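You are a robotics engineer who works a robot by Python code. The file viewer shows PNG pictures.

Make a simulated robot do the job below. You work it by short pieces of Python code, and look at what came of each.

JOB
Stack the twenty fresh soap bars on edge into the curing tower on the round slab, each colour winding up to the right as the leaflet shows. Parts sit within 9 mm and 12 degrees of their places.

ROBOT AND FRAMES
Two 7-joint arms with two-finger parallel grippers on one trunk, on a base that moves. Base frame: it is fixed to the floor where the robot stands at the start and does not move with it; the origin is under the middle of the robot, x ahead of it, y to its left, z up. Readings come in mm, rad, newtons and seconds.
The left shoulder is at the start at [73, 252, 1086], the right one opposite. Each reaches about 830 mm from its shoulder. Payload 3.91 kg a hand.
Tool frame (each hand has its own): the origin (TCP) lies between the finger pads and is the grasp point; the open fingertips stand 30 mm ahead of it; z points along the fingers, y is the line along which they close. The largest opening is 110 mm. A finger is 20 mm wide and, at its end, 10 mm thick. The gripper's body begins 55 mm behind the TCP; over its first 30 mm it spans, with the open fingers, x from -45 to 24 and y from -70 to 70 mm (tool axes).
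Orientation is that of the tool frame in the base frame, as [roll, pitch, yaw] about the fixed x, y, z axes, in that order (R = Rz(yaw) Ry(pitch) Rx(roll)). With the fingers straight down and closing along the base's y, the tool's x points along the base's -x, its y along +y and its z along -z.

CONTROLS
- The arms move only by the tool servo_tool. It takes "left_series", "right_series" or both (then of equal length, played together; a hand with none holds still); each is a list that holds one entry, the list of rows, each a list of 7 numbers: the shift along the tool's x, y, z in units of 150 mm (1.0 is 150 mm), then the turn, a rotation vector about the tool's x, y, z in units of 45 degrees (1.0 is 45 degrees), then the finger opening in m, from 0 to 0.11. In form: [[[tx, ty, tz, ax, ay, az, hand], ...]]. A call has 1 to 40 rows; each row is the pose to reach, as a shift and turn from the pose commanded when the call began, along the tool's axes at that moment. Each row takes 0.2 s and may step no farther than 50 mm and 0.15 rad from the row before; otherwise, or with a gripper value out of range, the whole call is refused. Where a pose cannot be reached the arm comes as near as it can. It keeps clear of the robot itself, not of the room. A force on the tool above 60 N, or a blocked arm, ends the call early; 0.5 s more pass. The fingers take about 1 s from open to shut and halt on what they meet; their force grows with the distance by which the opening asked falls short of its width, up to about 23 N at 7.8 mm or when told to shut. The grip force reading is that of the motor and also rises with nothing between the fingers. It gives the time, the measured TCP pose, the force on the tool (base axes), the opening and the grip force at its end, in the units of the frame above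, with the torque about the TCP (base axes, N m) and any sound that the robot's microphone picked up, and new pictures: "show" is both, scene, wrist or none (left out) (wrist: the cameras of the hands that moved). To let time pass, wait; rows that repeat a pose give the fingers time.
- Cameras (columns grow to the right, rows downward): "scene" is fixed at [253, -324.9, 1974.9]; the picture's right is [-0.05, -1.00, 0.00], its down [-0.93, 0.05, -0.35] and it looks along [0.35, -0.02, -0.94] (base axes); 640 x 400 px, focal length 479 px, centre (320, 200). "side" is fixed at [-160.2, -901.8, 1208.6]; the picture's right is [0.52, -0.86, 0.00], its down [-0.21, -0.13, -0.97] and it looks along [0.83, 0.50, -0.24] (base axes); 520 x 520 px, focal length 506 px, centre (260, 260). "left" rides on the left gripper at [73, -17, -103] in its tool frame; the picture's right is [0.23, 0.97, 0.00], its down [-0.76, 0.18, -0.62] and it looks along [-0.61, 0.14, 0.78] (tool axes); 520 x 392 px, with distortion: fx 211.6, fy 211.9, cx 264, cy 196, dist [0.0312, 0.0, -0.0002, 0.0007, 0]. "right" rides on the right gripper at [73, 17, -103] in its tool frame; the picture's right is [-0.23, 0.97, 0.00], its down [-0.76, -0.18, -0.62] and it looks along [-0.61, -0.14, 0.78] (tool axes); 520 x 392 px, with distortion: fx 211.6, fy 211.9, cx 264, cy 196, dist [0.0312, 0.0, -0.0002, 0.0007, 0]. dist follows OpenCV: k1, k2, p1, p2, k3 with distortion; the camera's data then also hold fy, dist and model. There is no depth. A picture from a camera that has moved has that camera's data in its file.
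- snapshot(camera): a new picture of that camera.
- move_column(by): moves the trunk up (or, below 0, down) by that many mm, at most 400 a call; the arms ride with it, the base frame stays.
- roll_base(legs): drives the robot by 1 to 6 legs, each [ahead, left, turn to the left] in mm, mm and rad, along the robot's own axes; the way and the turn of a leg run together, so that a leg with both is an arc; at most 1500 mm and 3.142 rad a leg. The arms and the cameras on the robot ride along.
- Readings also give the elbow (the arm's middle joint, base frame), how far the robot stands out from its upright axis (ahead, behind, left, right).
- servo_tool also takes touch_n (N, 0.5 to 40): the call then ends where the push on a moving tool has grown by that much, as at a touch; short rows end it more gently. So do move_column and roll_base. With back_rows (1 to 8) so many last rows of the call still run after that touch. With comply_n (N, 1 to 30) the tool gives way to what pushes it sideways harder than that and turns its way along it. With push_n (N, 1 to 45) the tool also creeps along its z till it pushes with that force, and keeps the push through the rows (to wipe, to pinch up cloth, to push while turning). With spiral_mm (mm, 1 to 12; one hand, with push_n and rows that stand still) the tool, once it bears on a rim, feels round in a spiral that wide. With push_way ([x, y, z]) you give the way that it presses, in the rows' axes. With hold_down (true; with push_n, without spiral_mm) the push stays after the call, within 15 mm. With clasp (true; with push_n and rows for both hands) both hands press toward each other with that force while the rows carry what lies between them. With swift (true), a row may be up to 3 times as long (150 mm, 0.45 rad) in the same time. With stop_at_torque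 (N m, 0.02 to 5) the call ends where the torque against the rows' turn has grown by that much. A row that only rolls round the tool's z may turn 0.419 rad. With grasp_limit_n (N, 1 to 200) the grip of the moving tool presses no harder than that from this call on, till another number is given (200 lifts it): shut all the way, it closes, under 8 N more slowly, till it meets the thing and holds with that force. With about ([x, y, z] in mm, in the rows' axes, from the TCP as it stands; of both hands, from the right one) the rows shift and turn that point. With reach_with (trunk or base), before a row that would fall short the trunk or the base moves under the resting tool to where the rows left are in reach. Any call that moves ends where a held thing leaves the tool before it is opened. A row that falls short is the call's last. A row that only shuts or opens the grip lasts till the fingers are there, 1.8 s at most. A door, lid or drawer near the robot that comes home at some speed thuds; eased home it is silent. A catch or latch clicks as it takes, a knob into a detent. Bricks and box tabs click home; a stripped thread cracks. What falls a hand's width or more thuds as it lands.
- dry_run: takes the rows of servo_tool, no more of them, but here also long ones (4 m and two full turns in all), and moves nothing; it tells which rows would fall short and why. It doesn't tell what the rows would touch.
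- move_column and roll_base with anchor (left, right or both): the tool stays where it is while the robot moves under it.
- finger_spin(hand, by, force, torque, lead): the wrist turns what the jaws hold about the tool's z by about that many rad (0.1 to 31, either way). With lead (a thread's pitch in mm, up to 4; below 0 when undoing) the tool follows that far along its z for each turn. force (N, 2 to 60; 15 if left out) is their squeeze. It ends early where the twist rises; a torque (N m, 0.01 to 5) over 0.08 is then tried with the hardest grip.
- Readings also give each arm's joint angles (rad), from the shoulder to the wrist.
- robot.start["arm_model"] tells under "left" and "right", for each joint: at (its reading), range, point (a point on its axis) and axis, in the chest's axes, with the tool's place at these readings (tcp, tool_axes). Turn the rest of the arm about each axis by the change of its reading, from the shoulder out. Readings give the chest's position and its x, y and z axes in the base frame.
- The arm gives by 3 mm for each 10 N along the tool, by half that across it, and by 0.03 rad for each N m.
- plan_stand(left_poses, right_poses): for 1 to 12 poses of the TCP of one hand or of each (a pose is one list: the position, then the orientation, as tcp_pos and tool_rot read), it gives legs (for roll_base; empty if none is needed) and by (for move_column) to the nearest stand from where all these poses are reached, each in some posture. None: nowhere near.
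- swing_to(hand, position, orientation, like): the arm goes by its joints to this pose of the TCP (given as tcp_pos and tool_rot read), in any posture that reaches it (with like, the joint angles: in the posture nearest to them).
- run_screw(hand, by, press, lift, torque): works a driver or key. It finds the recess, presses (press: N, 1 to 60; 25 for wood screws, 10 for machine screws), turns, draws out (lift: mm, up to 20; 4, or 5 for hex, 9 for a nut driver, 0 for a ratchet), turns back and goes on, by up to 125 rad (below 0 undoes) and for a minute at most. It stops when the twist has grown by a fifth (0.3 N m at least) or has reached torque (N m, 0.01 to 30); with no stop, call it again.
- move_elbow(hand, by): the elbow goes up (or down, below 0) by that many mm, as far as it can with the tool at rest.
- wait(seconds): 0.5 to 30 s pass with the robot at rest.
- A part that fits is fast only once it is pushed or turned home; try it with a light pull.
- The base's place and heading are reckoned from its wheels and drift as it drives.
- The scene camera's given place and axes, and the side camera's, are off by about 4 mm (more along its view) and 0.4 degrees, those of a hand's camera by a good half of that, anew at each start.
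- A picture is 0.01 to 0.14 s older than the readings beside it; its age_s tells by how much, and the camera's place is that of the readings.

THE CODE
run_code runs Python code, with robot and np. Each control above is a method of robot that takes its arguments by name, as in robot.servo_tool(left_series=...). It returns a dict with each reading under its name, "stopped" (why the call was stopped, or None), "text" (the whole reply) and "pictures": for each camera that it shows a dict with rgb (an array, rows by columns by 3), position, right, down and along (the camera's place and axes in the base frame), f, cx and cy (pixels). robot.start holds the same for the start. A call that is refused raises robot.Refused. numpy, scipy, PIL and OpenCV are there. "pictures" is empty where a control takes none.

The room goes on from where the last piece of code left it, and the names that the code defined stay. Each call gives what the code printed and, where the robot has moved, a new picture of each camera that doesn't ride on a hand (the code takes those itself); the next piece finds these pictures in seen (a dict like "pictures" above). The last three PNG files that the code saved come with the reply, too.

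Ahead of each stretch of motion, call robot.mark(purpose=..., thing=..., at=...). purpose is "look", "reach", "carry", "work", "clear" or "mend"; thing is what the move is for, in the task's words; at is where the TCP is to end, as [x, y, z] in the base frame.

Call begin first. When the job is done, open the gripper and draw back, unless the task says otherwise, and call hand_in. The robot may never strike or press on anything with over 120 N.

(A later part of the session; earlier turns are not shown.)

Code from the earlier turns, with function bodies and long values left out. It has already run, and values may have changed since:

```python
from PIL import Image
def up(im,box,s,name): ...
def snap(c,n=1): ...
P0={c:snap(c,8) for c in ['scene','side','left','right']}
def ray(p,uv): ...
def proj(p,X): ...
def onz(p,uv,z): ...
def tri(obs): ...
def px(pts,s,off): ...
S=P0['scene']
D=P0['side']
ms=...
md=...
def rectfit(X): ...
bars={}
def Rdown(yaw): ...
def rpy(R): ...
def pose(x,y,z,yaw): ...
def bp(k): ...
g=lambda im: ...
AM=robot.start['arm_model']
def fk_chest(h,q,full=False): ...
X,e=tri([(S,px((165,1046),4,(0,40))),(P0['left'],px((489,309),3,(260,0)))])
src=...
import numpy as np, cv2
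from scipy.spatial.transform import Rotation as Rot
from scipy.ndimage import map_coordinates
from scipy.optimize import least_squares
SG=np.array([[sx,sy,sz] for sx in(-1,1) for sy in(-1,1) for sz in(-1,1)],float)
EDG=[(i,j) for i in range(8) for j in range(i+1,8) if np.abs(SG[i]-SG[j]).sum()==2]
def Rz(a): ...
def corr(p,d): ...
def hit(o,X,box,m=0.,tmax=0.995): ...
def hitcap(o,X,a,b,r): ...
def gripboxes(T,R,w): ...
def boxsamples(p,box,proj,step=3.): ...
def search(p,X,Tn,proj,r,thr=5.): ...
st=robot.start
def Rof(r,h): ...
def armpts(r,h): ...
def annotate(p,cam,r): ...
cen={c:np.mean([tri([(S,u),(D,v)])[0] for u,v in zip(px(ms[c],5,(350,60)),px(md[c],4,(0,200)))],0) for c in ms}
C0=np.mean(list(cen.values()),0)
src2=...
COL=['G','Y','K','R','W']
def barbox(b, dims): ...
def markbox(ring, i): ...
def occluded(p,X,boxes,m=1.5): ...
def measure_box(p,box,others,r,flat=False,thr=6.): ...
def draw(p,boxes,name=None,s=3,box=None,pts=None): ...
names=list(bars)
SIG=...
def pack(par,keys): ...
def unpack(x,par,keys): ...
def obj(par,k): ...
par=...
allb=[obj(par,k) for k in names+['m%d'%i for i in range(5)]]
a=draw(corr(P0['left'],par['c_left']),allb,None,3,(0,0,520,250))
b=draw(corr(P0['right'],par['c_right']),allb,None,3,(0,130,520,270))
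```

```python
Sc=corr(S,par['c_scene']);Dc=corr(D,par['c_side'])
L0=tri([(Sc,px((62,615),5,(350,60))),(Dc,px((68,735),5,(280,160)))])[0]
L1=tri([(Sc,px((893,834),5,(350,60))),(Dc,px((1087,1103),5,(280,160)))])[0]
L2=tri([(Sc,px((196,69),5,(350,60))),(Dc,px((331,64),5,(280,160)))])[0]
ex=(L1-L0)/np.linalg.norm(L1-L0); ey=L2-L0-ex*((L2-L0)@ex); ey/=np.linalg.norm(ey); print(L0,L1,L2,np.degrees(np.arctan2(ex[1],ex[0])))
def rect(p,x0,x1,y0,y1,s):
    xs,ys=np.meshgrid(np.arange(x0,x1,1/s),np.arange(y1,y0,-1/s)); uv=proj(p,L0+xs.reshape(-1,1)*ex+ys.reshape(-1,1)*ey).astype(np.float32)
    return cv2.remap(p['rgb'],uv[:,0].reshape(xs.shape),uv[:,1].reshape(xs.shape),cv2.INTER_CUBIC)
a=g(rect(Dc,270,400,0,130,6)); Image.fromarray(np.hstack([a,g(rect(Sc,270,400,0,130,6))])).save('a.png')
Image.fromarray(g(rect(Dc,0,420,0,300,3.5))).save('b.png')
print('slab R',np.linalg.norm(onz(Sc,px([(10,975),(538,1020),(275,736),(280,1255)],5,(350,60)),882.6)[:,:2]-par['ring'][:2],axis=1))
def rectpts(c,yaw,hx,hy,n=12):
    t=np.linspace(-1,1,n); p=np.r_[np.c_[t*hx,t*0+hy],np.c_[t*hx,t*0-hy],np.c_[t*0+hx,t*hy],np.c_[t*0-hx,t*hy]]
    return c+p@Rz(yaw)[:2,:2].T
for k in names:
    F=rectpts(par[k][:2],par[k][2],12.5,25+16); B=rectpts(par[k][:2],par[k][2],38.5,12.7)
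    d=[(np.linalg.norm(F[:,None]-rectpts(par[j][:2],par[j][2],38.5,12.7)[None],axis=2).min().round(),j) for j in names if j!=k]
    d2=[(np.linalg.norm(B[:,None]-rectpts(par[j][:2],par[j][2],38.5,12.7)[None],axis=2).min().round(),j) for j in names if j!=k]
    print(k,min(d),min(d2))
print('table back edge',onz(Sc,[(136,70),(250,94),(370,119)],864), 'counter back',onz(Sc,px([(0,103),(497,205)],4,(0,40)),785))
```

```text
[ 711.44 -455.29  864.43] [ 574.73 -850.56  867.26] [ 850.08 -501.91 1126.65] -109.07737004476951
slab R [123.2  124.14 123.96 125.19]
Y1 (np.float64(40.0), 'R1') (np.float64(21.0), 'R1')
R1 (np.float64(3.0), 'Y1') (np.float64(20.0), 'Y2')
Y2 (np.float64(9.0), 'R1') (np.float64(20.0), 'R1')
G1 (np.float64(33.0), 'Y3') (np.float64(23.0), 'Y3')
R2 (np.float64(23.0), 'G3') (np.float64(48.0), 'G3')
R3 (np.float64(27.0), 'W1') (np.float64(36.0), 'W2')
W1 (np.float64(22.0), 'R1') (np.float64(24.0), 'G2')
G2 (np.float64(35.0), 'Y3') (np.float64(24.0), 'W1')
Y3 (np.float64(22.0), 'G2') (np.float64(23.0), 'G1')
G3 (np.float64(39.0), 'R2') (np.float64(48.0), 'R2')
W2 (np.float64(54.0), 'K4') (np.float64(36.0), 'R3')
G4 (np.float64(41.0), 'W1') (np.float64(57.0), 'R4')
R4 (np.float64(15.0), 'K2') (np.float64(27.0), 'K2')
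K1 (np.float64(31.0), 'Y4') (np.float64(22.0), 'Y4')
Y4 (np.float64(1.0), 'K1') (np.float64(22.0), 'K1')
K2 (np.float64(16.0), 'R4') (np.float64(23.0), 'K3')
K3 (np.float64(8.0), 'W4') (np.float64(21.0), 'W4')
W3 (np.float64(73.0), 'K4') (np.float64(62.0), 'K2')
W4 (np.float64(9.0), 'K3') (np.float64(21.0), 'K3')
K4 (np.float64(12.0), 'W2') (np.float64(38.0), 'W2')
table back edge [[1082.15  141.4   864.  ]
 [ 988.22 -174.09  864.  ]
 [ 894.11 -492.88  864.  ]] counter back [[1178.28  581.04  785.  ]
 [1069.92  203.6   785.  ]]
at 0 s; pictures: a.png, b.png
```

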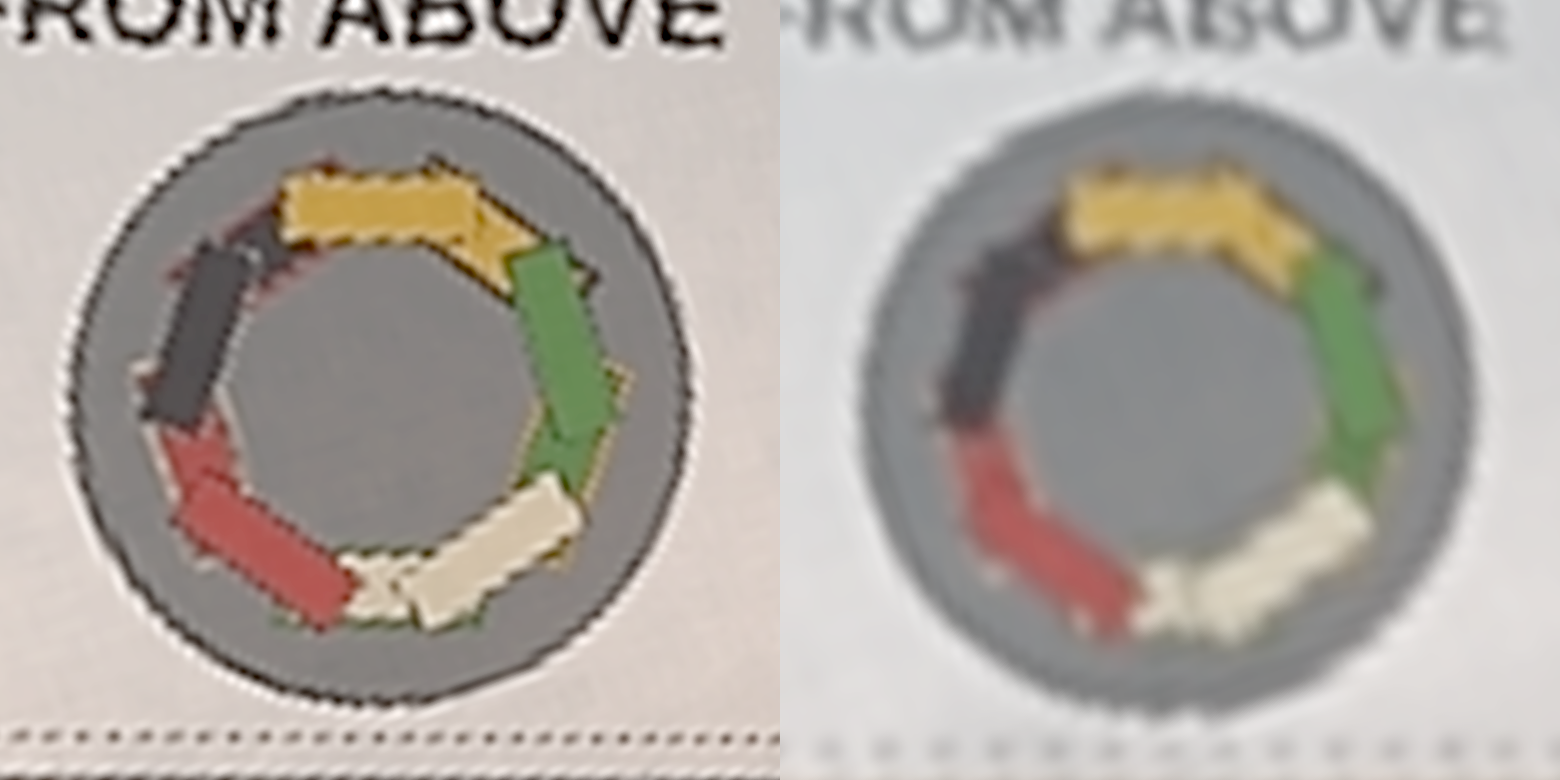

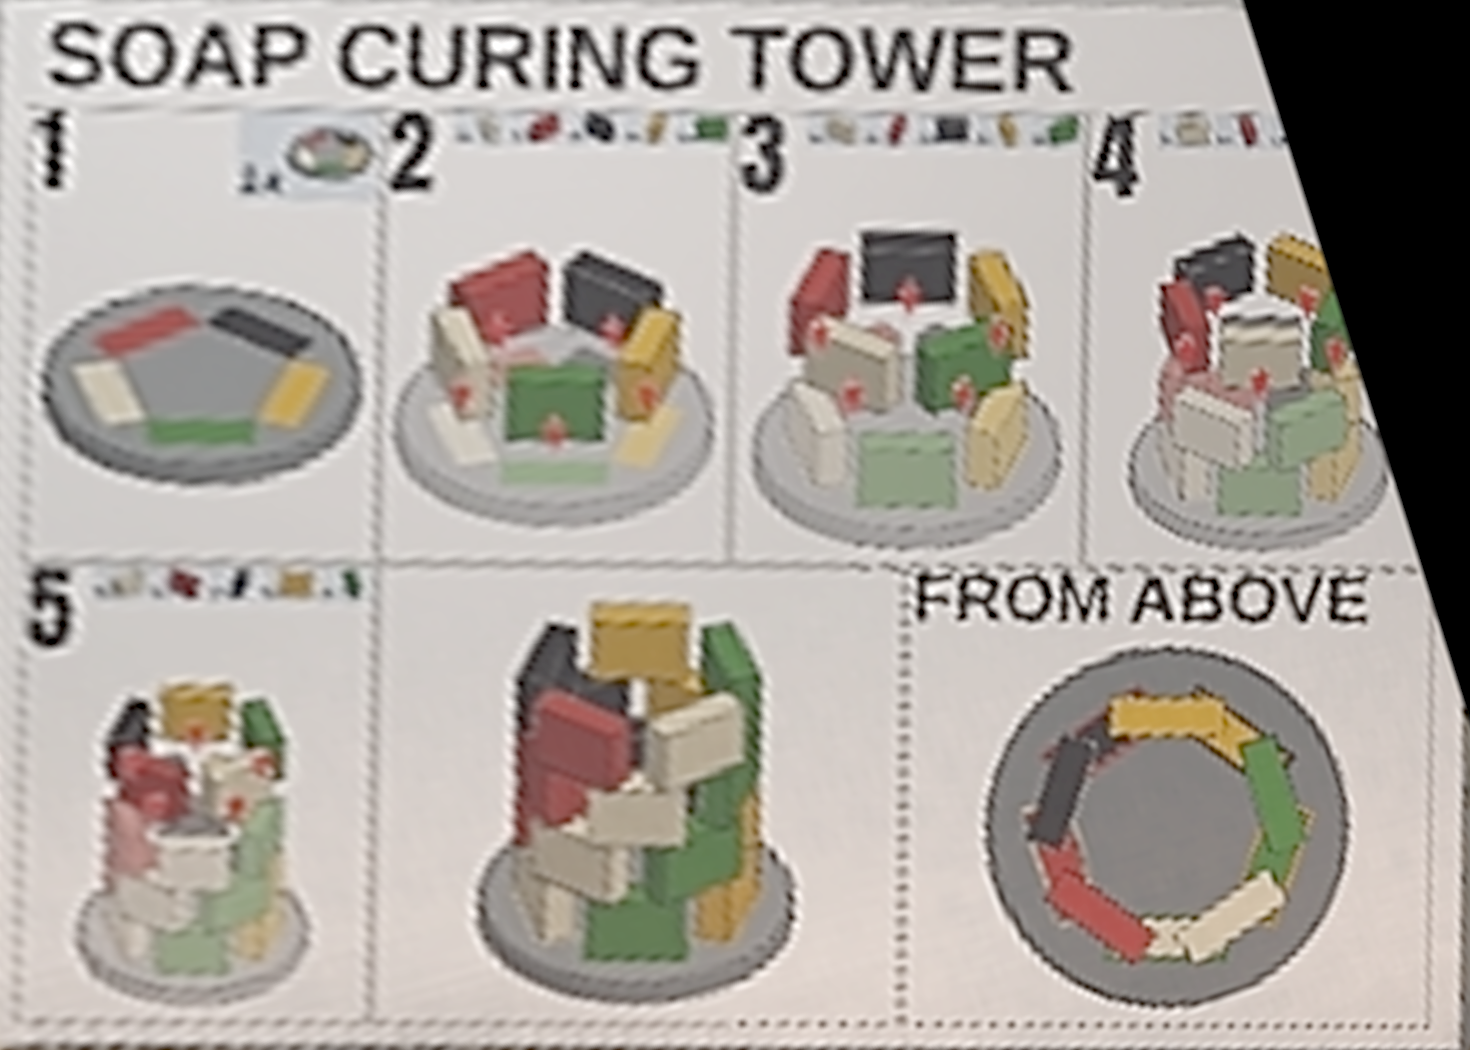

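```python
def enh(im):
    a=im.astype(float); lo,hi=np.percentile(a,[1,99]); return np.clip((a-lo)/(hi-lo)*255,0,255).astype(np.uint8)
im=P0['scene']['rgb'].copy()
Image.fromarray(cv2.resize(enh(im[0:400,480:640]),None,fx=3,fy=3,interpolation=cv2.INTER_CUBIC)).save('a.png')
T=np.array(st['right_tcp_pos']);R=Rof(st,'right')
draw(Dc,gripboxes(T,R,110),'b.png',6,(0,60,160,230))
Image.fromarray(cv2.resize(enh(P0['side']['rgb'][340:520,400:520]),None,fx=5,fy=5,interpolation=cv2.INTER_CUBIC)).save('c.png')
```

```text
at 0 s; pictures: a.png, b.png, c.png
```

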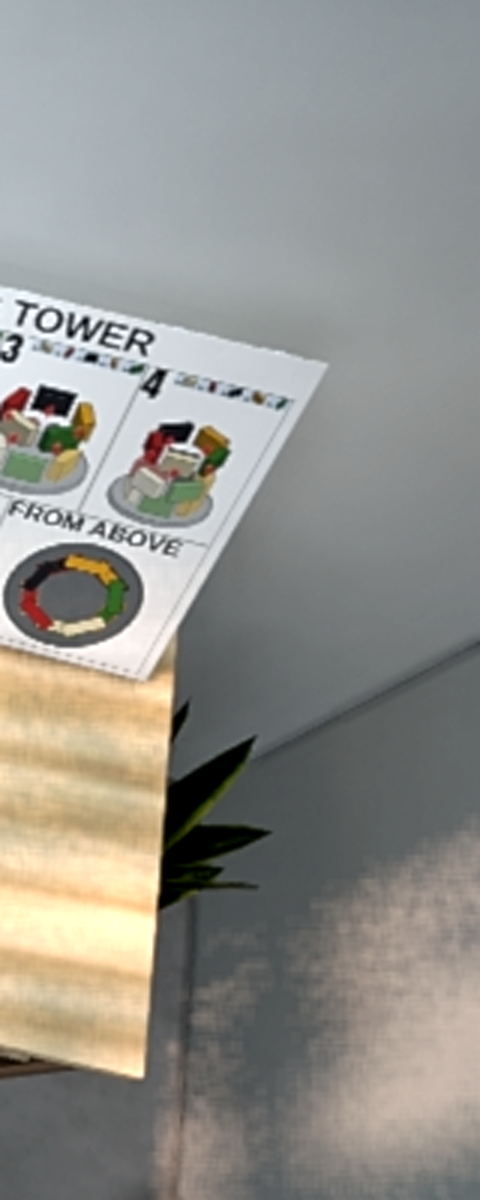

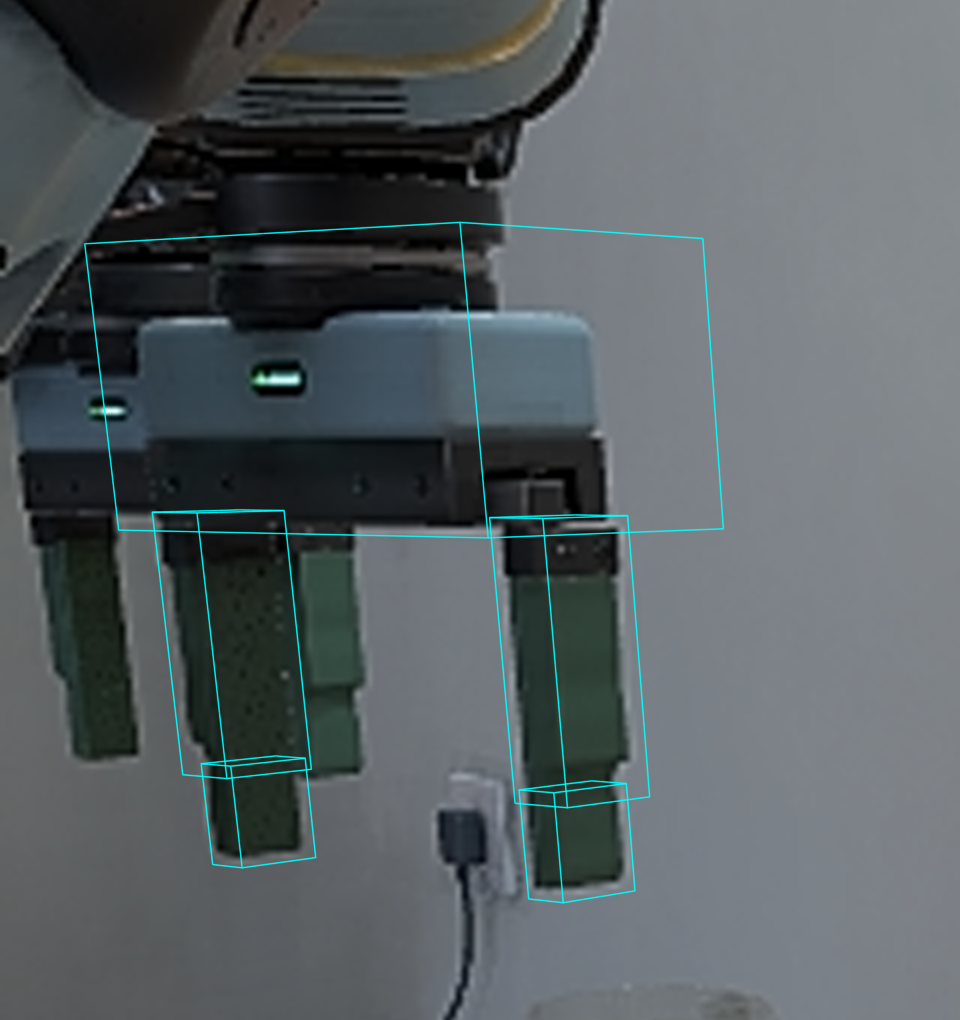

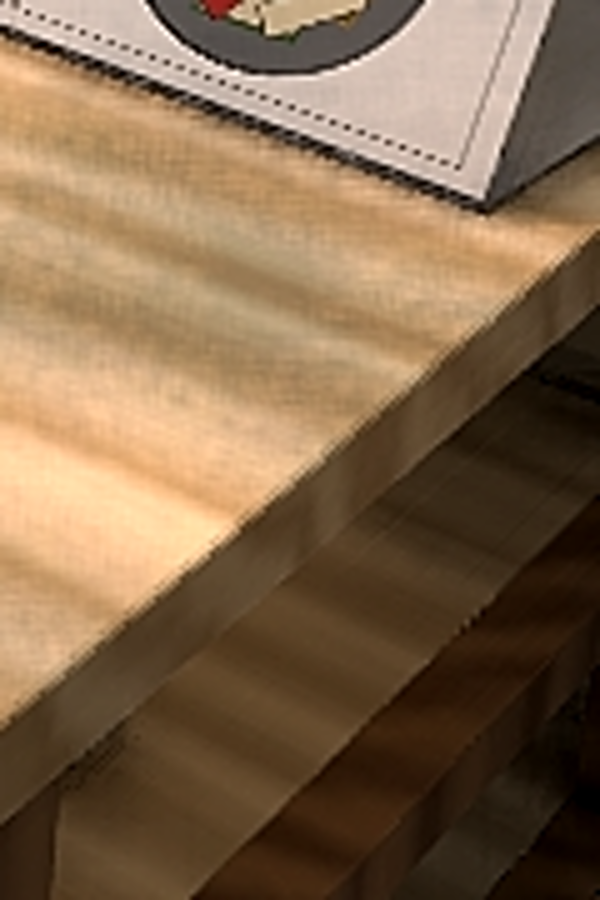

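```python
def show(r,keys=('time_s','stopped','right_tcp_pos','right_tool_rot','right_contact_force','right_grip_width','right_finger_force','right_joint angles','right_elbow','chest position')):
    print({k:r.get(k) for k in keys})
robot.mark(purpose='reach',thing='white soap bar',at=[482,-265,911])
r=robot.move_column(by=100)
print(r['text'])
print(armpts(r,'right'))
```

```text
time_s: 1.8
left_tcp_pos: [498.5, 33.8, 1227.9]
left_tool_rot: [3.14, 0.002, -3.141]
left_contact_force: [0.9, -0.5, 0.5]
left_torque: [-0.03, -0.01, 0.02]
left_grip_width: 110.1
left_finger_force: 0.1
left_joint angles: [2.192, 0.166, -1.229, 1.279, -1.422, 2.005, -1.95]
left_elbow: [366.1, 280.5, 1283.4]
right_tcp_pos: [344.4, -262.7, 1232.7]
right_tool_rot: [-3.141, -0.001, 3.141]
right_contact_force: [-0.3, -0.2, 0.2]
right_torque: [0.02, 0.02, 0.0]
right_grip_width: 110.0
right_finger_force: 0.2
right_joint angles: [0.208, 2.388, 0.614, 2.084, 2.438, -1.447, 0.787]
right_elbow: [110.7, -468.5, 1437.5]
trunk travel left (down, up): [-450.0, 64.0]
robot x, y, heading: [0.5, -0.4, -0.003]
stands out: [547.0, 280.0, 355.0, 546.0]
chest position: [29.2, -1.0, 1197.0]
chest axes: [[0.934, 0.0001, -0.3573], [0.0, 1.0, 0.0001], [0.3573, -0.0001, 0.934]]
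[[  47.88 -183.   1189.84]
 [  47.88 -253.   1189.83]
 [  59.26 -321.37 1261.73]
 [ 111.97 -468.15 1437.31]
 [ 196.67 -410.84 1447.63]
 [ 343.13 -264.18 1421.34]
 [ 343.04 -264.21 1366.36]
 [ 342.62 -264.38 1231.34]]
at 2 s; pictures: scene, side
```

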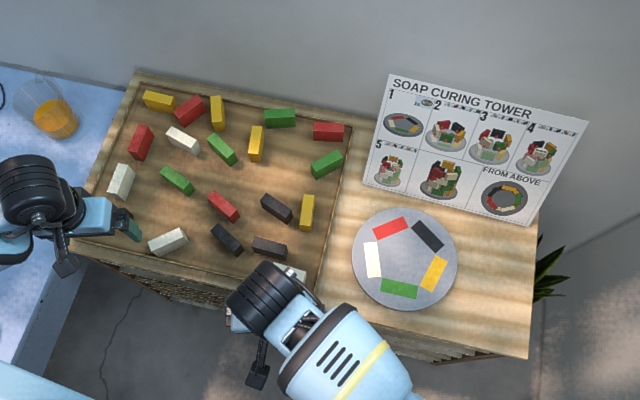

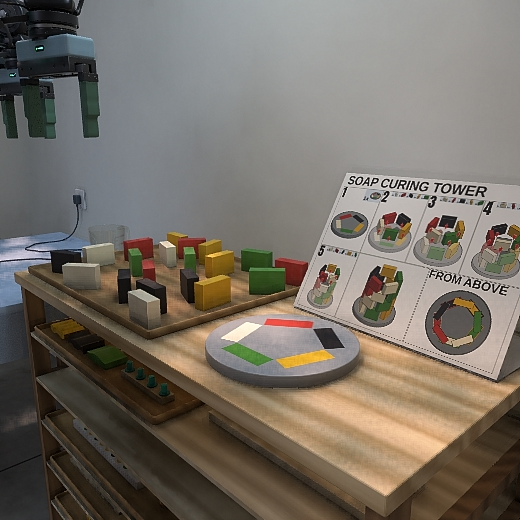

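```python
last=r
P1={c:annotate(snap(c,4),c,last) for c in ['scene','side','left','right']}
src3=r'''
def wrap(a): return (a+np.pi)%(2*np.pi)-np.pi
def rows_from(T0,R0,poses,grips):
    out=[]
    for (x,y,z,ps),w in zip(poses,grips):
        d=R0.T@(np.array([x,y,z])-T0)/150.; rv=Rot.from_matrix(R0.T@Rdown(ps)).as_rotvec()/np.radians(45)
        out.append([float(v) for v in np.r_[d,rv,w/1000.]])
    return out
def hcurve(a,b,sh,n=60,via=None):
    t=np.linspace(0,1,n)[:,None]; L=a+(b-a)*t
    if via is not None: return (1-t)**2*a+2*t*(1-t)*np.array(via)+t**2*b
    ra,rb=np.linalg.norm(a-sh),np.linalg.norm(b-sh); ta=np.arctan2(*(a-sh)[::-1]); tb=ta+wrap(np.arctan2(*(b-sh)[::-1])-ta)
    th=ta+(tb-ta)*t; Pl=sh+(ra+(rb-ra)*t)*np.c_[np.cos(th),np.sin(th)]
    for lam in np.linspace(0,1,11):
        C=L*(1-lam)+Pl*lam
        if np.linalg.norm(C-sh,axis=1).min()>=min(320,ra,rb)-2: break
    return C
def sstep(t): t=np.clip(t,0,1); return t*t*(3-2*t)
def arch(p0,p1,za,zb,sh,via=None,rise=28.,ha=None,hb=None):
    # straight up to za, a rounded arch, straight down from zb. p=(x,y,z,psi)
    p0=np.array(p0,float);p1=np.array(p1,float); C=hcurve(p0[:2],p1[:2],sh,400,via)
    s=np.r_[0,np.cumsum(np.linalg.norm(np.diff(C,axis=0),axis=1))]; L=s[-1]
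    ha=ha or 0.;hb=hb or 0.   # level stretches at the two ends
    z=za+(zb-za)*sstep((s-ha)/max(L-ha-hb,1))
    rc=min(60.,L/2); ell=lambda d:np.sqrt(np.clip(1-(1-np.clip(d/rc,0,1))**2,0,1))
    ra=rise if za>p0[2]+1e-6 else 0; rb=rise if zb>p1[2]+1e-6 else 0
    z=z+(ra+(rb-ra)*sstep(s/L))*(ell(s) if ra else 1)*(ell(L-s) if rb else 1)
    ps=p0[3]+(p1[3]-p0[3])*(0.5*sstep(s/L)+0.5*s/L)
    return np.vstack([p0,np.c_[C,z,ps],p1])
def timed(Q,vmax=42.,wmax=0.135,acc=9.,dec=6.,v0=5.,v1=3.):
    d=np.diff(Q,axis=0); ds=np.maximum(np.linalg.norm(d[:,:3],axis=1),np.abs(d[:,3])*vmax/wmax)+1e-9
    s=np.r_[0,np.cumsum(ds)]; L=s[-1]; ss=np.linspace(0,L,2000)
    v=np.minimum(vmax,np.minimum(np.sqrt(v0**2+2*acc*ss),np.sqrt(v1**2+2*dec*(L-ss))))
    t=np.r_[0,np.cumsum(np.diff(ss)/((v[1:]+v[:-1])/2))]; n=int(np.ceil(t[-1]))
    sk=np.interp(np.arange(1,n+1)*t[-1]/n,t,ss)
    return np.c_[[np.interp(sk,s,Q[:,i]) for i in range(4)]].T
def slot(ring,layer,c):
    a=ring[2]+COL.index(c)*2*np.pi/5+layer*np.pi/5
    return np.array([ring[0]+ring[3]*np.cos(a),ring[1]+ring[3]*np.sin(a),a+np.pi/2])
'''
open('mot.py','w').write(src3); exec(src3)
def vdry(stand,poses):
    # poses in the room -> as they would be from that stand
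    bx,by,h=stand; T0=np.array(last['right_tcp_pos']);R0=Rof(last,'right')
    Q=np.array(poses,float).copy(); Q[:,:2]=(Q[:,:2]-[bx,by])@Rz(h)[:2,:2]; Q[:,3]-=h
    return robot.dry_run(right_series=[rows_from(T0,R0,Q,[50]*len(Q))])
def shoulder_of(stand): return np.array(stand[:2])+Rz(stand[2])[:2,:2]@[48,-253]
def near(a,ref): return a+np.pi*np.round((ref-a)/np.pi)
A=(187,133,0.)
sh=shoulder_of(A); Q=[]
for k,c in [('W4','W'),('K3','K'),('G4','G')]:
    b=par[k]; az=np.arctan2(*(b[:2]-sh)[::-1]); p=near(b[2],az+np.pi+0.4); s_=slot(par['ring'],0,c); az=np.arctan2(*(s_[:2]-sh)[::-1]); q=near(s_[2],az+np.pi+0.4)
    Q+=[[b[0],b[1],990,p],[b[0],b[1],911,p],[b[0],b[1],990,p],[s_[0],s_[1],1005,q],[s_[0],s_[1],926,q],[s_[0],s_[1],1005,q]]
r=vdry(A,Q); print(r.keys()); print(r['text'])
```

```text
dict_keys(['stopped', 'text', 'right hand would fall short', 'pictures'])
right hand would fall short: row 13, 14, 15 (row 13: joint 1, 2 at its end (1 is at the shoulder); short by 35.0 mm and 0.017 rad; another posture of the arm reaches the last pose; with reach_with the robot looks for a place from which the rows are in reach)
at 2 s; pictures: scene, side
```

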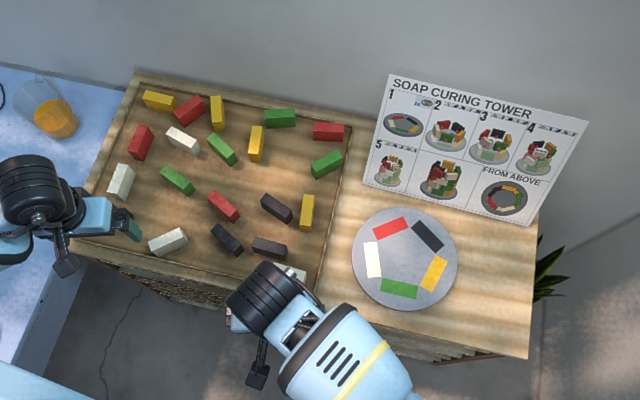

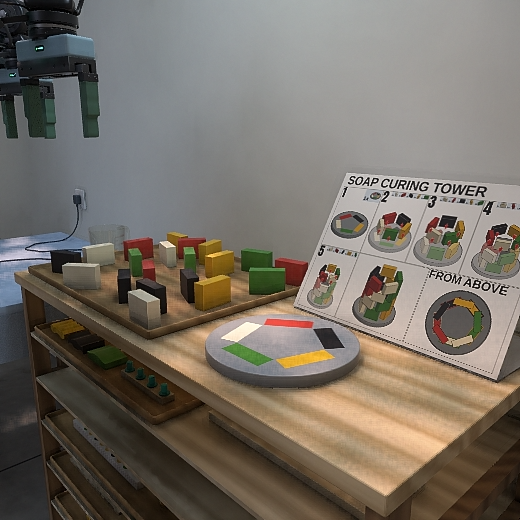

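```python
CH_P=np.array([29.2,0,1197.]); CH_R=np.array(last['chest axes']).T
LIM=np.array(AM['right']['range'])
def tochest(stand,p):
    bx,by,h=stand; X=Rz(h).T@(np.array(p[:3])-[bx,by,0]); R=Rz(h).T@Rdown(p[3])
    return CH_R.T@(X-CH_P),CH_R.T@R
def jac(q):
    X,Rt,pts,axs=fk_chest('right',q,True); return X,Rt,np.vstack([np.cross(axs,X-pts).T/300.,axs.T]),pts
def ik(Xd,Rd,q,n=40,null=None):
    q=np.array(q,float)
    for i in range(n):
        X,Rt,J,pts=jac(q); e=np.r_[(Xd-X)/300.,Rot.from_matrix(Rd@Rt.T).as_rotvec()]
        if np.abs(e).max()<1e-4 and null is None: break
        Ji=J.T@np.linalg.inv(J@J.T+1e-4*np.eye(6)); dq=Ji@e
        if null is not None and i<n-4: dq+=(np.eye(7)-Ji@J)@null(q)
        q=q+dq*min(1,0.3/(np.abs(dq).max()+1e-9))
    return q,np.abs(e).max()
def limcost_grad(q):
    m=(LIM[:,0]+LIM[:,1])/2; h=(LIM[:,1]-LIM[:,0])/2; x=(q-m)/h
    return -0.6*x**3/h
def elbow_of(stand,q):
    pts=jac(q)[3]; return Rz(stand[2])@(CH_P+CH_R@pts[3])+[stand[0],stand[1],0]
def uv2xy(u,v): return np.array([u*.9613+v*.2756,-u*.2756+v*.9613])
qn=np.array([1.8,0.8,-1.3,1.6,1.7,-1.4,0])
def study(stand,ks,layers):
    sh=shoulder_of(stand); print('stand',np.round(stand,2),'shoulder',sh)
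    T=[(k,[par[k][0],par[k][1],z,par[k][2]]) for k in ks for z in (911,)]
    T+=[('%d%s'%(l,c),[*slot(par['ring'],l,c)[:2],926+53.5*l+dz,slot(par['ring'],l,c)[2]]) for l,dz in layers for c in COL]
    for k,p in T:
        az=np.arctan2(p[1]-sh[1],p[0]-sh[0]); p[3]=near(p[3],az+np.pi+0.6)
        q,e=ik(*tochest(stand,p),qn,50,limcost_grad)
        print(k,int(np.hypot(*(np.array(p[:2])-sh))),int(np.degrees(az-stand[2])),q,'marg %.2f'%np.minimum(q-LIM[:,0],LIM[:,1]-q).min(),elbow_of(stand,q).round(),'' if e<1e-2 else 'FAIL')
study(A,['W4','K3','K2','W3','G4','R4','Y3'],[(0,0),(1,90)])
B=(*uv2xy(180,180),np.radians(25))
study(B,['K1','Y4','K4','W2','Y1','R2','G3','G1'],[(1,0),(3,90)])
```

```text
stand [187. 133.   0.] shoulder [ 235. -120.]
W4 286 -30 [ 0.93  1.62 -0.92  2.36  1.34 -1.29 -0.44] marg 0.15 [ 255. -453. 1192.] 
K3 327 -18 [ 1.33  1.34 -1.21  2.22  1.33 -1.47 -0.38] marg 0.29 [ 325. -437. 1140.] 
K2 335 0 [ 1.59  1.04 -1.47  2.19  1.32 -1.51  0.36] marg 0.32 [ 418. -391. 1127.] 
W3 363 21 [ 1.76  0.62 -1.66  2.09  1.35 -1.48 -0.49] marg 0.42 [ 518. -288. 1136.] 
G4 507 13 [ 1.73  0.47 -1.54  1.47  1.4  -1.5   0.12] marg 0.51 [ 539. -242. 1129.] 
R4 419 0 [ 1.67  0.87 -1.49  1.87  1.37 -1.5   0.19] marg 0.51 [ 464. -355. 1129.] 
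Y3 587 -7 [ 1.68  0.58 -1.33  0.97  1.33 -1.53  0.51] marg 0.48 [ 522. -276. 1121.] 
0G 445 -62 [ 1.03  1.95 -1.22  1.77  1.79 -1.02  1.67] marg 0.62 [ 184. -439. 1271.] 
0Y 534 -63 [ 1.03  1.76 -1.12  1.33  1.84 -1.18  0.15] marg 0.81 [ 223. -451. 1226.] 
0K 576 -55 [ 1.2   1.45 -0.96  1.06  1.56 -1.43 -1.08] marg 0.58 [ 293. -447. 1160.] 
0R 524 -48 [ 1.19  1.48 -0.98  1.39  1.54 -1.41  1.11] marg 0.59 [ 286. -448. 1165.] 
0W 437 -51 [ 0.94  1.78 -0.97  1.8   1.66 -1.16  0.03] marg 0.71 [ 226. -450. 1235.] 
1G 488 -65 [ 1.13  2.01 -0.95  1.58  1.89 -1.45  0.87] marg 0.55 [ 164. -430. 1289.] 
1Y 567 -60 [ 1.29  1.59 -0.71  1.13  1.49 -1.77 -0.49] marg 0.24 [ 258. -452. 1201.] 
1K 561 -51 [ 1.67  1.43 -1.02  1.17  1.42 -1.83  1.56] marg 0.18 [ 308. -445. 1186.] 
1R 477 -47 [ 1.21  1.62 -0.68  1.63  1.61 -1.74  0.62] marg 0.27 [ 252. -452. 1206.] 
1W 425 -57 [ 1.12  2.03 -0.86  1.86  1.87 -1.43 -0.73] marg 0.54 [ 163. -428. 1295.] 
stand [222.64 123.43   0.44] shoulder [373.07 -85.58]
K1 311 -54 [ 0.92  2.02 -1.19  2.27  1.5  -0.89 -0.09] marg 0.24 [ 457. -390. 1297.] 
Y4 341 -66 [ 1.    2.13 -1.38  2.16  1.63 -0.79  0.67] marg 0.35 [ 420. -390. 1316.] 
K4 354 16 [ 1.73  0.72 -1.63  2.12  1.34 -1.49  0.15] marg 0.39 [ 695. -153. 1133.] 
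W2 422 6 [ 1.68  0.77 -1.52  1.86  1.36 -1.51  1.8 ] marg 0.50 [ 690. -167. 1127.] 
Y1 597 -11 [ 1.67  0.61 -1.28  0.89  1.32 -1.53 -0.56] marg 0.48 [ 698. -117. 1121.] 
R2 554 -56 [ 1.05  1.54 -0.94  1.2   1.64 -1.32 -1.38] marg 0.69 [ 545. -371. 1175.] 
G3 472 -61 [ 1.    1.85 -1.18  1.63  1.8  -1.04  1.3 ] marg 0.71 [ 484. -394. 1250.] 
G1 544 -43 [ 1.35  1.32 -1.08  1.26  1.47 -1.45 -1.25] marg 0.56 [ 594. -330. 1142.] 
1G 482 -106 [ 1.35  2.55 -1.85  1.63  2.11 -0.99  0.5 ] marg 0.01 [ 260. -368. 1326.] 
1Y 546 -99 [ 1.58  2.33 -1.73  1.29  1.94 -1.24 -0.72] marg 0.23 [ 305. -405. 1258.] 
1K 518 -90 [ 1.44  2.25 -1.63  1.45  1.96 -1.17  1.39] marg 0.31 [ 340. -405. 1278.] 
1R 428 -89 [ 1.33  2.43 -1.62  1.86  1.92 -1.03  0.36] marg 0.14 [ 301. -384. 1320.] 
1W 402 -101 [ 1.18  2.61 -1.79  1.97  2.07 -0.81 -1.14] marg -0.04 [ 272. -347. 1371.] 
3G 546 -99 [ 1.45  2.37 -1.18  1.11  1.86 -1.75 -0.76] marg 0.20 [ 309. -393. 1302.] 
3Y 518 -90 [ 1.37  2.32 -1.09  1.29  1.92 -1.71  1.37] marg 0.24 [ 331. -393. 1313.] 
3K 428 -89 [ 1.54  2.47 -1.07  1.71  1.92 -1.76  0.38] marg 0.09 [ 268. -383. 1297.] 
3R 402 -101 [ 1.73  2.66 -1.09  1.82  1.86 -1.89 -0.97] marg -0.10 [ 199. -361. 1263.] 
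3W 482 -106 [ 1.62  2.62 -1.19  1.47  1.83 -1.81  0.59] marg -0.06 [ 218. -365. 1286.]
at 2 s; pictures: none, as the robot has not moved
```

```python
Lc_=corr(P0['left'],par['c_left'])
for p,uvs in [(Sc,[(87,270),(65,320)]),(Lc_,px([(280,400),(610,0)],3,(260,0)))]:
    d=ray(p,uvs); n=np.array([.2756,.9613,0]); t=(476-p['position']@n)/(d@n); print('apron lower edge',p['position']+d*t[:,None])
def mdry(stand,poses):
    bx,by,h=stand; T0=np.array(last['left_tcp_pos']);R0=Rof(last,'left')
    Q=np.array(poses,float).copy(); Q[:,:2]=(Q[:,:2]-[bx,by])@Rz(h)[:2,:2]; Q[:,3]-=h
    Q[:,1]*=-1; Q[:,3]=-Q[:,3]+np.pi
    Q=np.vstack([[400,350,1100,np.pi*0.6],[400,350,1050,0.3],Q])
    return robot.dry_run(left_series=[rows_from(T0,R0,Q,[50]*len(Q))])
B=(*uv2xy(188,232),np.radians(15)); print(B,shoulder_of(B))
def cyc(stand,k,l):
    sh=shoulder_of(stand); b=par[k]; az=np.arctan2(*(b[:2]-sh)[::-1]); p=near(b[2],az+np.pi+0.5); s_=slot(par['ring'],l,k[0]); az=np.arctan2(*(s_[:2]-sh)[::-1]); q=near(s_[2],az+np.pi+0.5)
    z=926+53.5*l; C=hcurve(b[:2],s_[:2],sh,5)
    return [[b[0],b[1],990,p],[b[0],b[1],911,p],[b[0],b[1],990,p]]+[[*C[i],z+90,p+(q-p)*i/4] for i in (1,2,3)]+[[s_[0],s_[1],z+80,q],[s_[0],s_[1],z,q],[s_[0],s_[1],z+80,q]]
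for stand,seq in [(A,[('W4',0),('K3',0),('G4',0)]),(A,[('R4',0),('Y3',0),('K2',1)]),(B,[('Y1',1),('R1',1)]),(B,[('G1',1),('W2',2)]),(B,[('K4',3),('R2',3)]),(B,[('W1',3),('G2',3)]),(B,[('Y4',3),('K1',2)])]:
    try: print(seq,mdry(stand,sum([cyc(stand,k,l) for k,l in seq],[]))['text'])
    except Exception as e: print(seq,'ERR',e)
```

```text
apron lower edge [[583.2  327.96 618.29]
 [443.63 367.98 626.6 ]]
apron lower edge [[604.22 321.94 632.02]
 [303.01 408.29 620.07]]
(np.float64(244.6636), np.float64(171.2088), np.float64(0.2617993877991494)) [356.51 -60.75]
[('W4', 0), ('K3', 0), ('G4', 0)] left hand would fall short: row 1, 2, 3, 25, 26, 27, 28, 29 (row 1: joint 6, 7 at its end (1 is at the shoulder); short by 84.0 mm and 0.297 rad; another posture of the arm reaches the last pose; with reach_with the robot looks for a place from which the rows are in reach)
[('R4', 0), ('Y3', 0), ('K2', 1)] left hand would fall short: row 1, 2, 3, 7, 8, 9, 10, 11, 12, 13, 14, 15, 16, 17, 18, 19, 20, 21, 25, 26, 27, 28, 29 (row 1: joint 6, 7 at its end (1 is at the shoulder); short by 84.0 mm and 0.297 rad; another posture of the arm reaches the last pose; with reach_with the robot looks for a place from which the rows are in reach)
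[('Y1', 1), ('R1', 1)] left hand would fall short: row 1, 2, 3, 9 (row 1: joint 6, 7 at its end (1 is at the shoulder); short by 84.0 mm and 0.297 rad; another posture of the arm reaches the last pose; with reach_with the robot looks for a place from which the rows are in reach)
[('G1', 1), ('W2', 2)] left hand would fall short: row 1, 2, 3, 7 (row 1: joint 6, 7 at its end (1 is at the shoulder); short by 84.0 mm and 0.297 rad; another posture of the arm reaches the last pose; with reach_with the robot looks for a place from which the rows are in reach)
[('K4', 3), ('R2', 3)] left hand would fall short: row 1, 2, 3, 8, 9, 10, 11, 12, 15, 16, 17, 18, 19, 20 (row 1: joint 6, 7 at its end (1 is at the shoulder); short by 84.0 mm and 0.297 rad; another posture of the arm reaches the last pose; with reach_with the robot looks for a place from which the rows are in reach)
[('W1', 3), ('G2', 3)] left hand would fall short: row 1, 2, 3, 7, 8, 9, 10, 11, 12, 16, 17, 18 (row 1: joint 6, 7 at its end (1 is at the shoulder); short by 84.0 mm and 0.297 rad; another posture of the arm reaches the last pose; with reach_with the robot looks for a place from which the rows are in reach)
[('Y4', 3), ('K1', 2)] left hand would fall short: row 1, 2, 3, 4, 5, 6, 7, 8, 9, 10, 11, 12, 16, 17, 18, 19, 20 (row 1: joint 6, 7 at its end (1 is at the shoulder); short by 84.0 mm and 0.297 rad; another posture of the arm reaches the last pose; with reach_with the robot looks for a place from which the rows are in reach)
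at 2 s; pictures: scene, side
```

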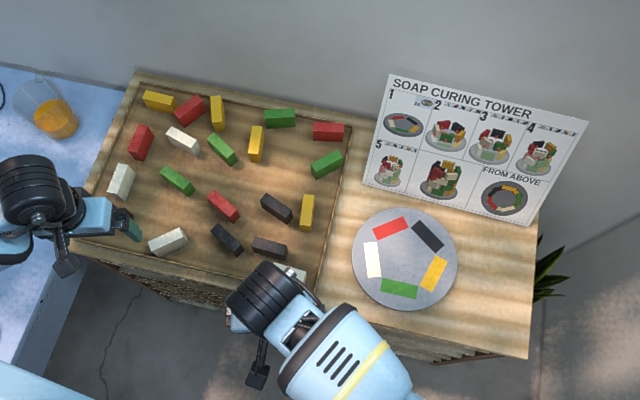

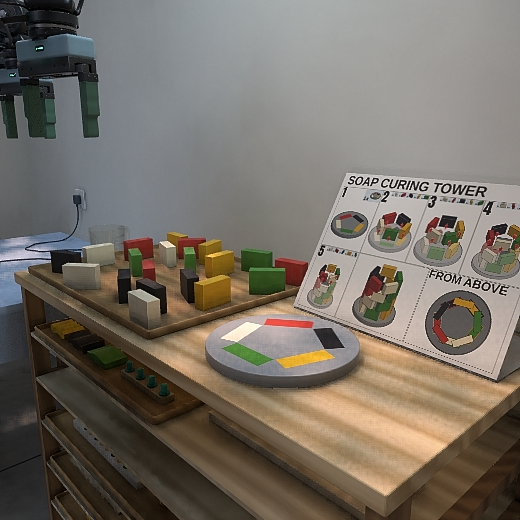

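```python
def mdry(stand,poses):
    bx,by,h=stand; T0=np.array(last['left_tcp_pos']);R0=Rof(last,'left')
    Q=np.array(poses,float).copy(); Q[:,:2]=(Q[:,:2]-[bx,by])@Rz(h)[:2,:2]; Q[:,3]-=h
    Q[:,1]*=-1; Q[:,3]=-Q[:,3]+3*np.pi
    Q=np.vstack([[450,200,1100,np.pi*1.3],[400,350,1050,np.pi*1.8],Q])
    rows=rows_from(T0,R0,Q,[50]*len(Q))
    for r_,q in zip(rows,Q): r_[3:6]=[0.,0.,float(-(q[3]-np.pi)/np.radians(45))]
    return robot.dry_run(left_series=[rows])
for stand,seq in [(A,[('W4',0),('K3',0),('G4',0)]),(A,[('R4',0),('Y3',0),('K2',1)]),(B,[('Y1',1),('R1',1)]),(B,[('G1',1),('W2',2)]),(B,[('K4',3),('R2',3)]),(B,[('W1',3),('G2',3)]),(B,[('Y4',3),('K1',2)])]:
    try: print(seq,mdry(stand,sum([cyc(stand,k,l) for k,l in seq],[]))['text'])
    except Exception as e: print(seq,'ERR',e)
```

```text
[('W4', 0), ('K3', 0), ('G4', 0)] every row is in reach
[('R4', 0), ('Y3', 0), ('K2', 1)] every row is in reach
[('Y1', 1), ('R1', 1)] every row is in reach
[('G1', 1), ('W2', 2)] every row is in reach
[('K4', 3), ('R2', 3)] left hand would fall short: row 8, 9, 10, 11, 12, 15, 16, 17, 18, 19, 20 (row 8: joint 1, 6 at its end (1 is at the shoulder); short by 159.0 mm and 0.541 rad; another posture of the arm reaches the last pose; with reach_with the robot looks for a place from which the rows are in reach)
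[('W1', 3), ('G2', 3)] left hand would fall short: row 7, 8, 9, 10, 11, 12, 16, 17, 18, 19, 20 (row 7: joint 1, 6 at its end (1 is at the shoulder); short by 105.0 mm and 0.349 rad; another posture of the arm reaches the last pose; with reach_with the robot looks for a place from which the rows are in reach)
[('Y4', 3), ('K1', 2)] every row is in reach
at 2 s; pictures: scene, side
```

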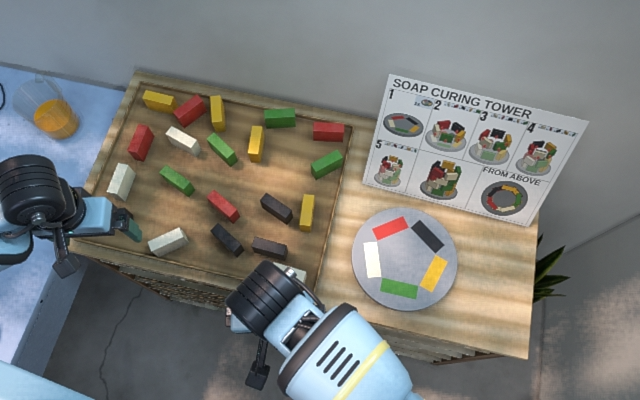

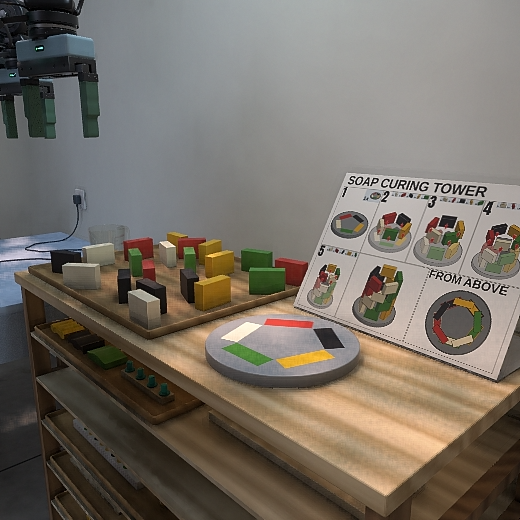

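```python
def leg_to(cur,goal):
    d=Rz(cur[2])[:2,:2].T@(np.array(goal[:2])-cur[:2]); f=goal[2]-cur[2]
    V=np.eye(2) if abs(f)<1e-6 else np.array([[np.sin(f),-(1-np.cos(f))],[1-np.cos(f),np.sin(f)]])/f
    a=np.linalg.solve(V,d); return [float(a[0]),float(a[1]),float(f)]
B=(*uv2xy(184,222),np.radians(17)); print(B,shoulder_of(B))
ok=True
for seq in [[('K1',0),('Y1',0)],[('G2',0),('R1',0)],[('W2',0),('Y2',1)],[('G1',1),('K4',1)],[('R3',1),('W1',1)],[('R2',2)]]:
    t=mdry(B,sum([cyc(B,k,l) for k,l in seq],[]))['text']; print(seq,t); ok&=t.startswith('every')
if ok:
    leg=leg_to(np.array(last['robot x, y, heading']),B); print(leg)
    robot.mark(purpose='reach',thing='black soap bar',at=[643,-241,911])
    last=robot.roll_base(legs=[leg]); print(last['text'])
```

```text
(np.float64(238.0624), np.float64(162.6982), np.float64(0.29670597283903605)) [357.94 -65.21]
[('K1', 0), ('Y1', 0)] every row is in reach
[('G2', 0), ('R1', 0)] every row is in reach
[('W2', 0), ('Y2', 1)] every row is in reach
[('G1', 1), ('K4', 1)] left hand would fall short: row 12, 13, 14, 15 (row 12: joint 4 at its end (1 is at the shoulder); short by 425.0 mm and 1.658 rad; another posture of the arm reaches the last pose; with reach_with the robot looks for a place from which the rows are in reach)
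[('R3', 1), ('W1', 1)] every row is in reach
[('R2', 2)] every row is in reach
at 2 s; pictures: scene, side
```

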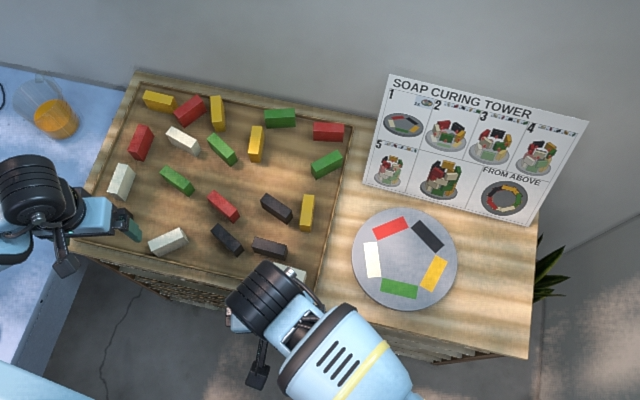

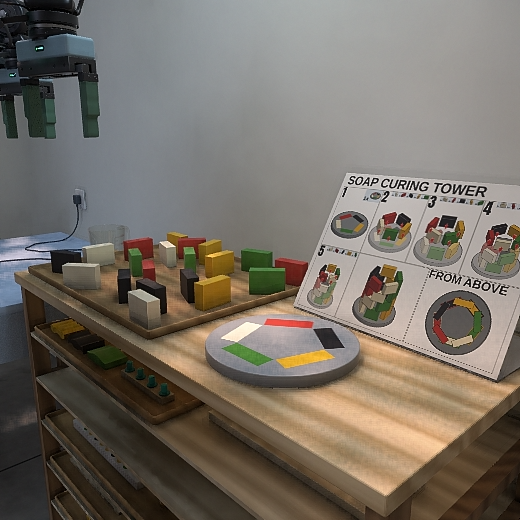

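```python
c1=cyc(B,'G1',1);c2=cyc(B,'K4',1); C=hcurve(np.array(c1[-1][:2]),np.array(c2[0][:2]),shoulder_of(B),6)
mid=[[*C[i],1050,c1[-1][3]+(c2[0][3]-c1[-1][3])*i/5] for i in (1,2,3,4)]
t=mdry(B,c1+mid+c2)['text']; print(t)
if t.startswith('every'):
    leg=leg_to(np.array(last['robot x, y, heading']),B); print(leg)
    robot.mark(purpose='reach',thing='black soap bar',at=[643,-241,911])
    last=robot.roll_base(legs=[leg]); print(last['text'])
```

```text
every row is in reach
[259.84225859574195, 127.0561907583734, 0.29970597283903605]
time_s: 4.2
left_tcp_pos: [700.3, 339.2, 1228.7]
left_tool_rot: [3.14, 0.002, -2.845]
left_contact_force: [0.8, -0.2, 0.7]
left_torque: [-0.01, 0.01, 0.02]
left_grip_width: 110.1
left_finger_force: 0.1
left_joint angles: [2.194, 0.166, -1.227, 1.279, -1.422, 2.005, -1.948]
left_elbow: [503.7, 535.7, 1283.3]
right_tcp_pos: [637.2, 12.4, 1232.0]
right_tool_rot: [3.141, 0.001, -2.849]
right_contact_force: [0.1, -0.7, 0.5]
right_torque: [-0.04, -0.01, 0.02]
right_grip_width: 110.0
right_finger_force: 0.0
right_joint angles: [0.209, 2.388, 0.616, 2.084, 2.438, -1.447, 0.787]
right_elbow: [474.0, -251.2, 1437.5]
trunk travel left (down, up): [-448.0, 66.0]
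robot x, y, heading: [234.3, 167.9, 0.298]
stands out: [546.0, 280.0, 355.0, 546.0]
chest position: [261.6, 171.4, 1198.4]
chest axes: [[0.8938, 0.2713, -0.3572], [-0.2906, 0.9568, -0.0005], [0.3416, 0.1042, 0.934]]
at 4 s; pictures: scene, side
```

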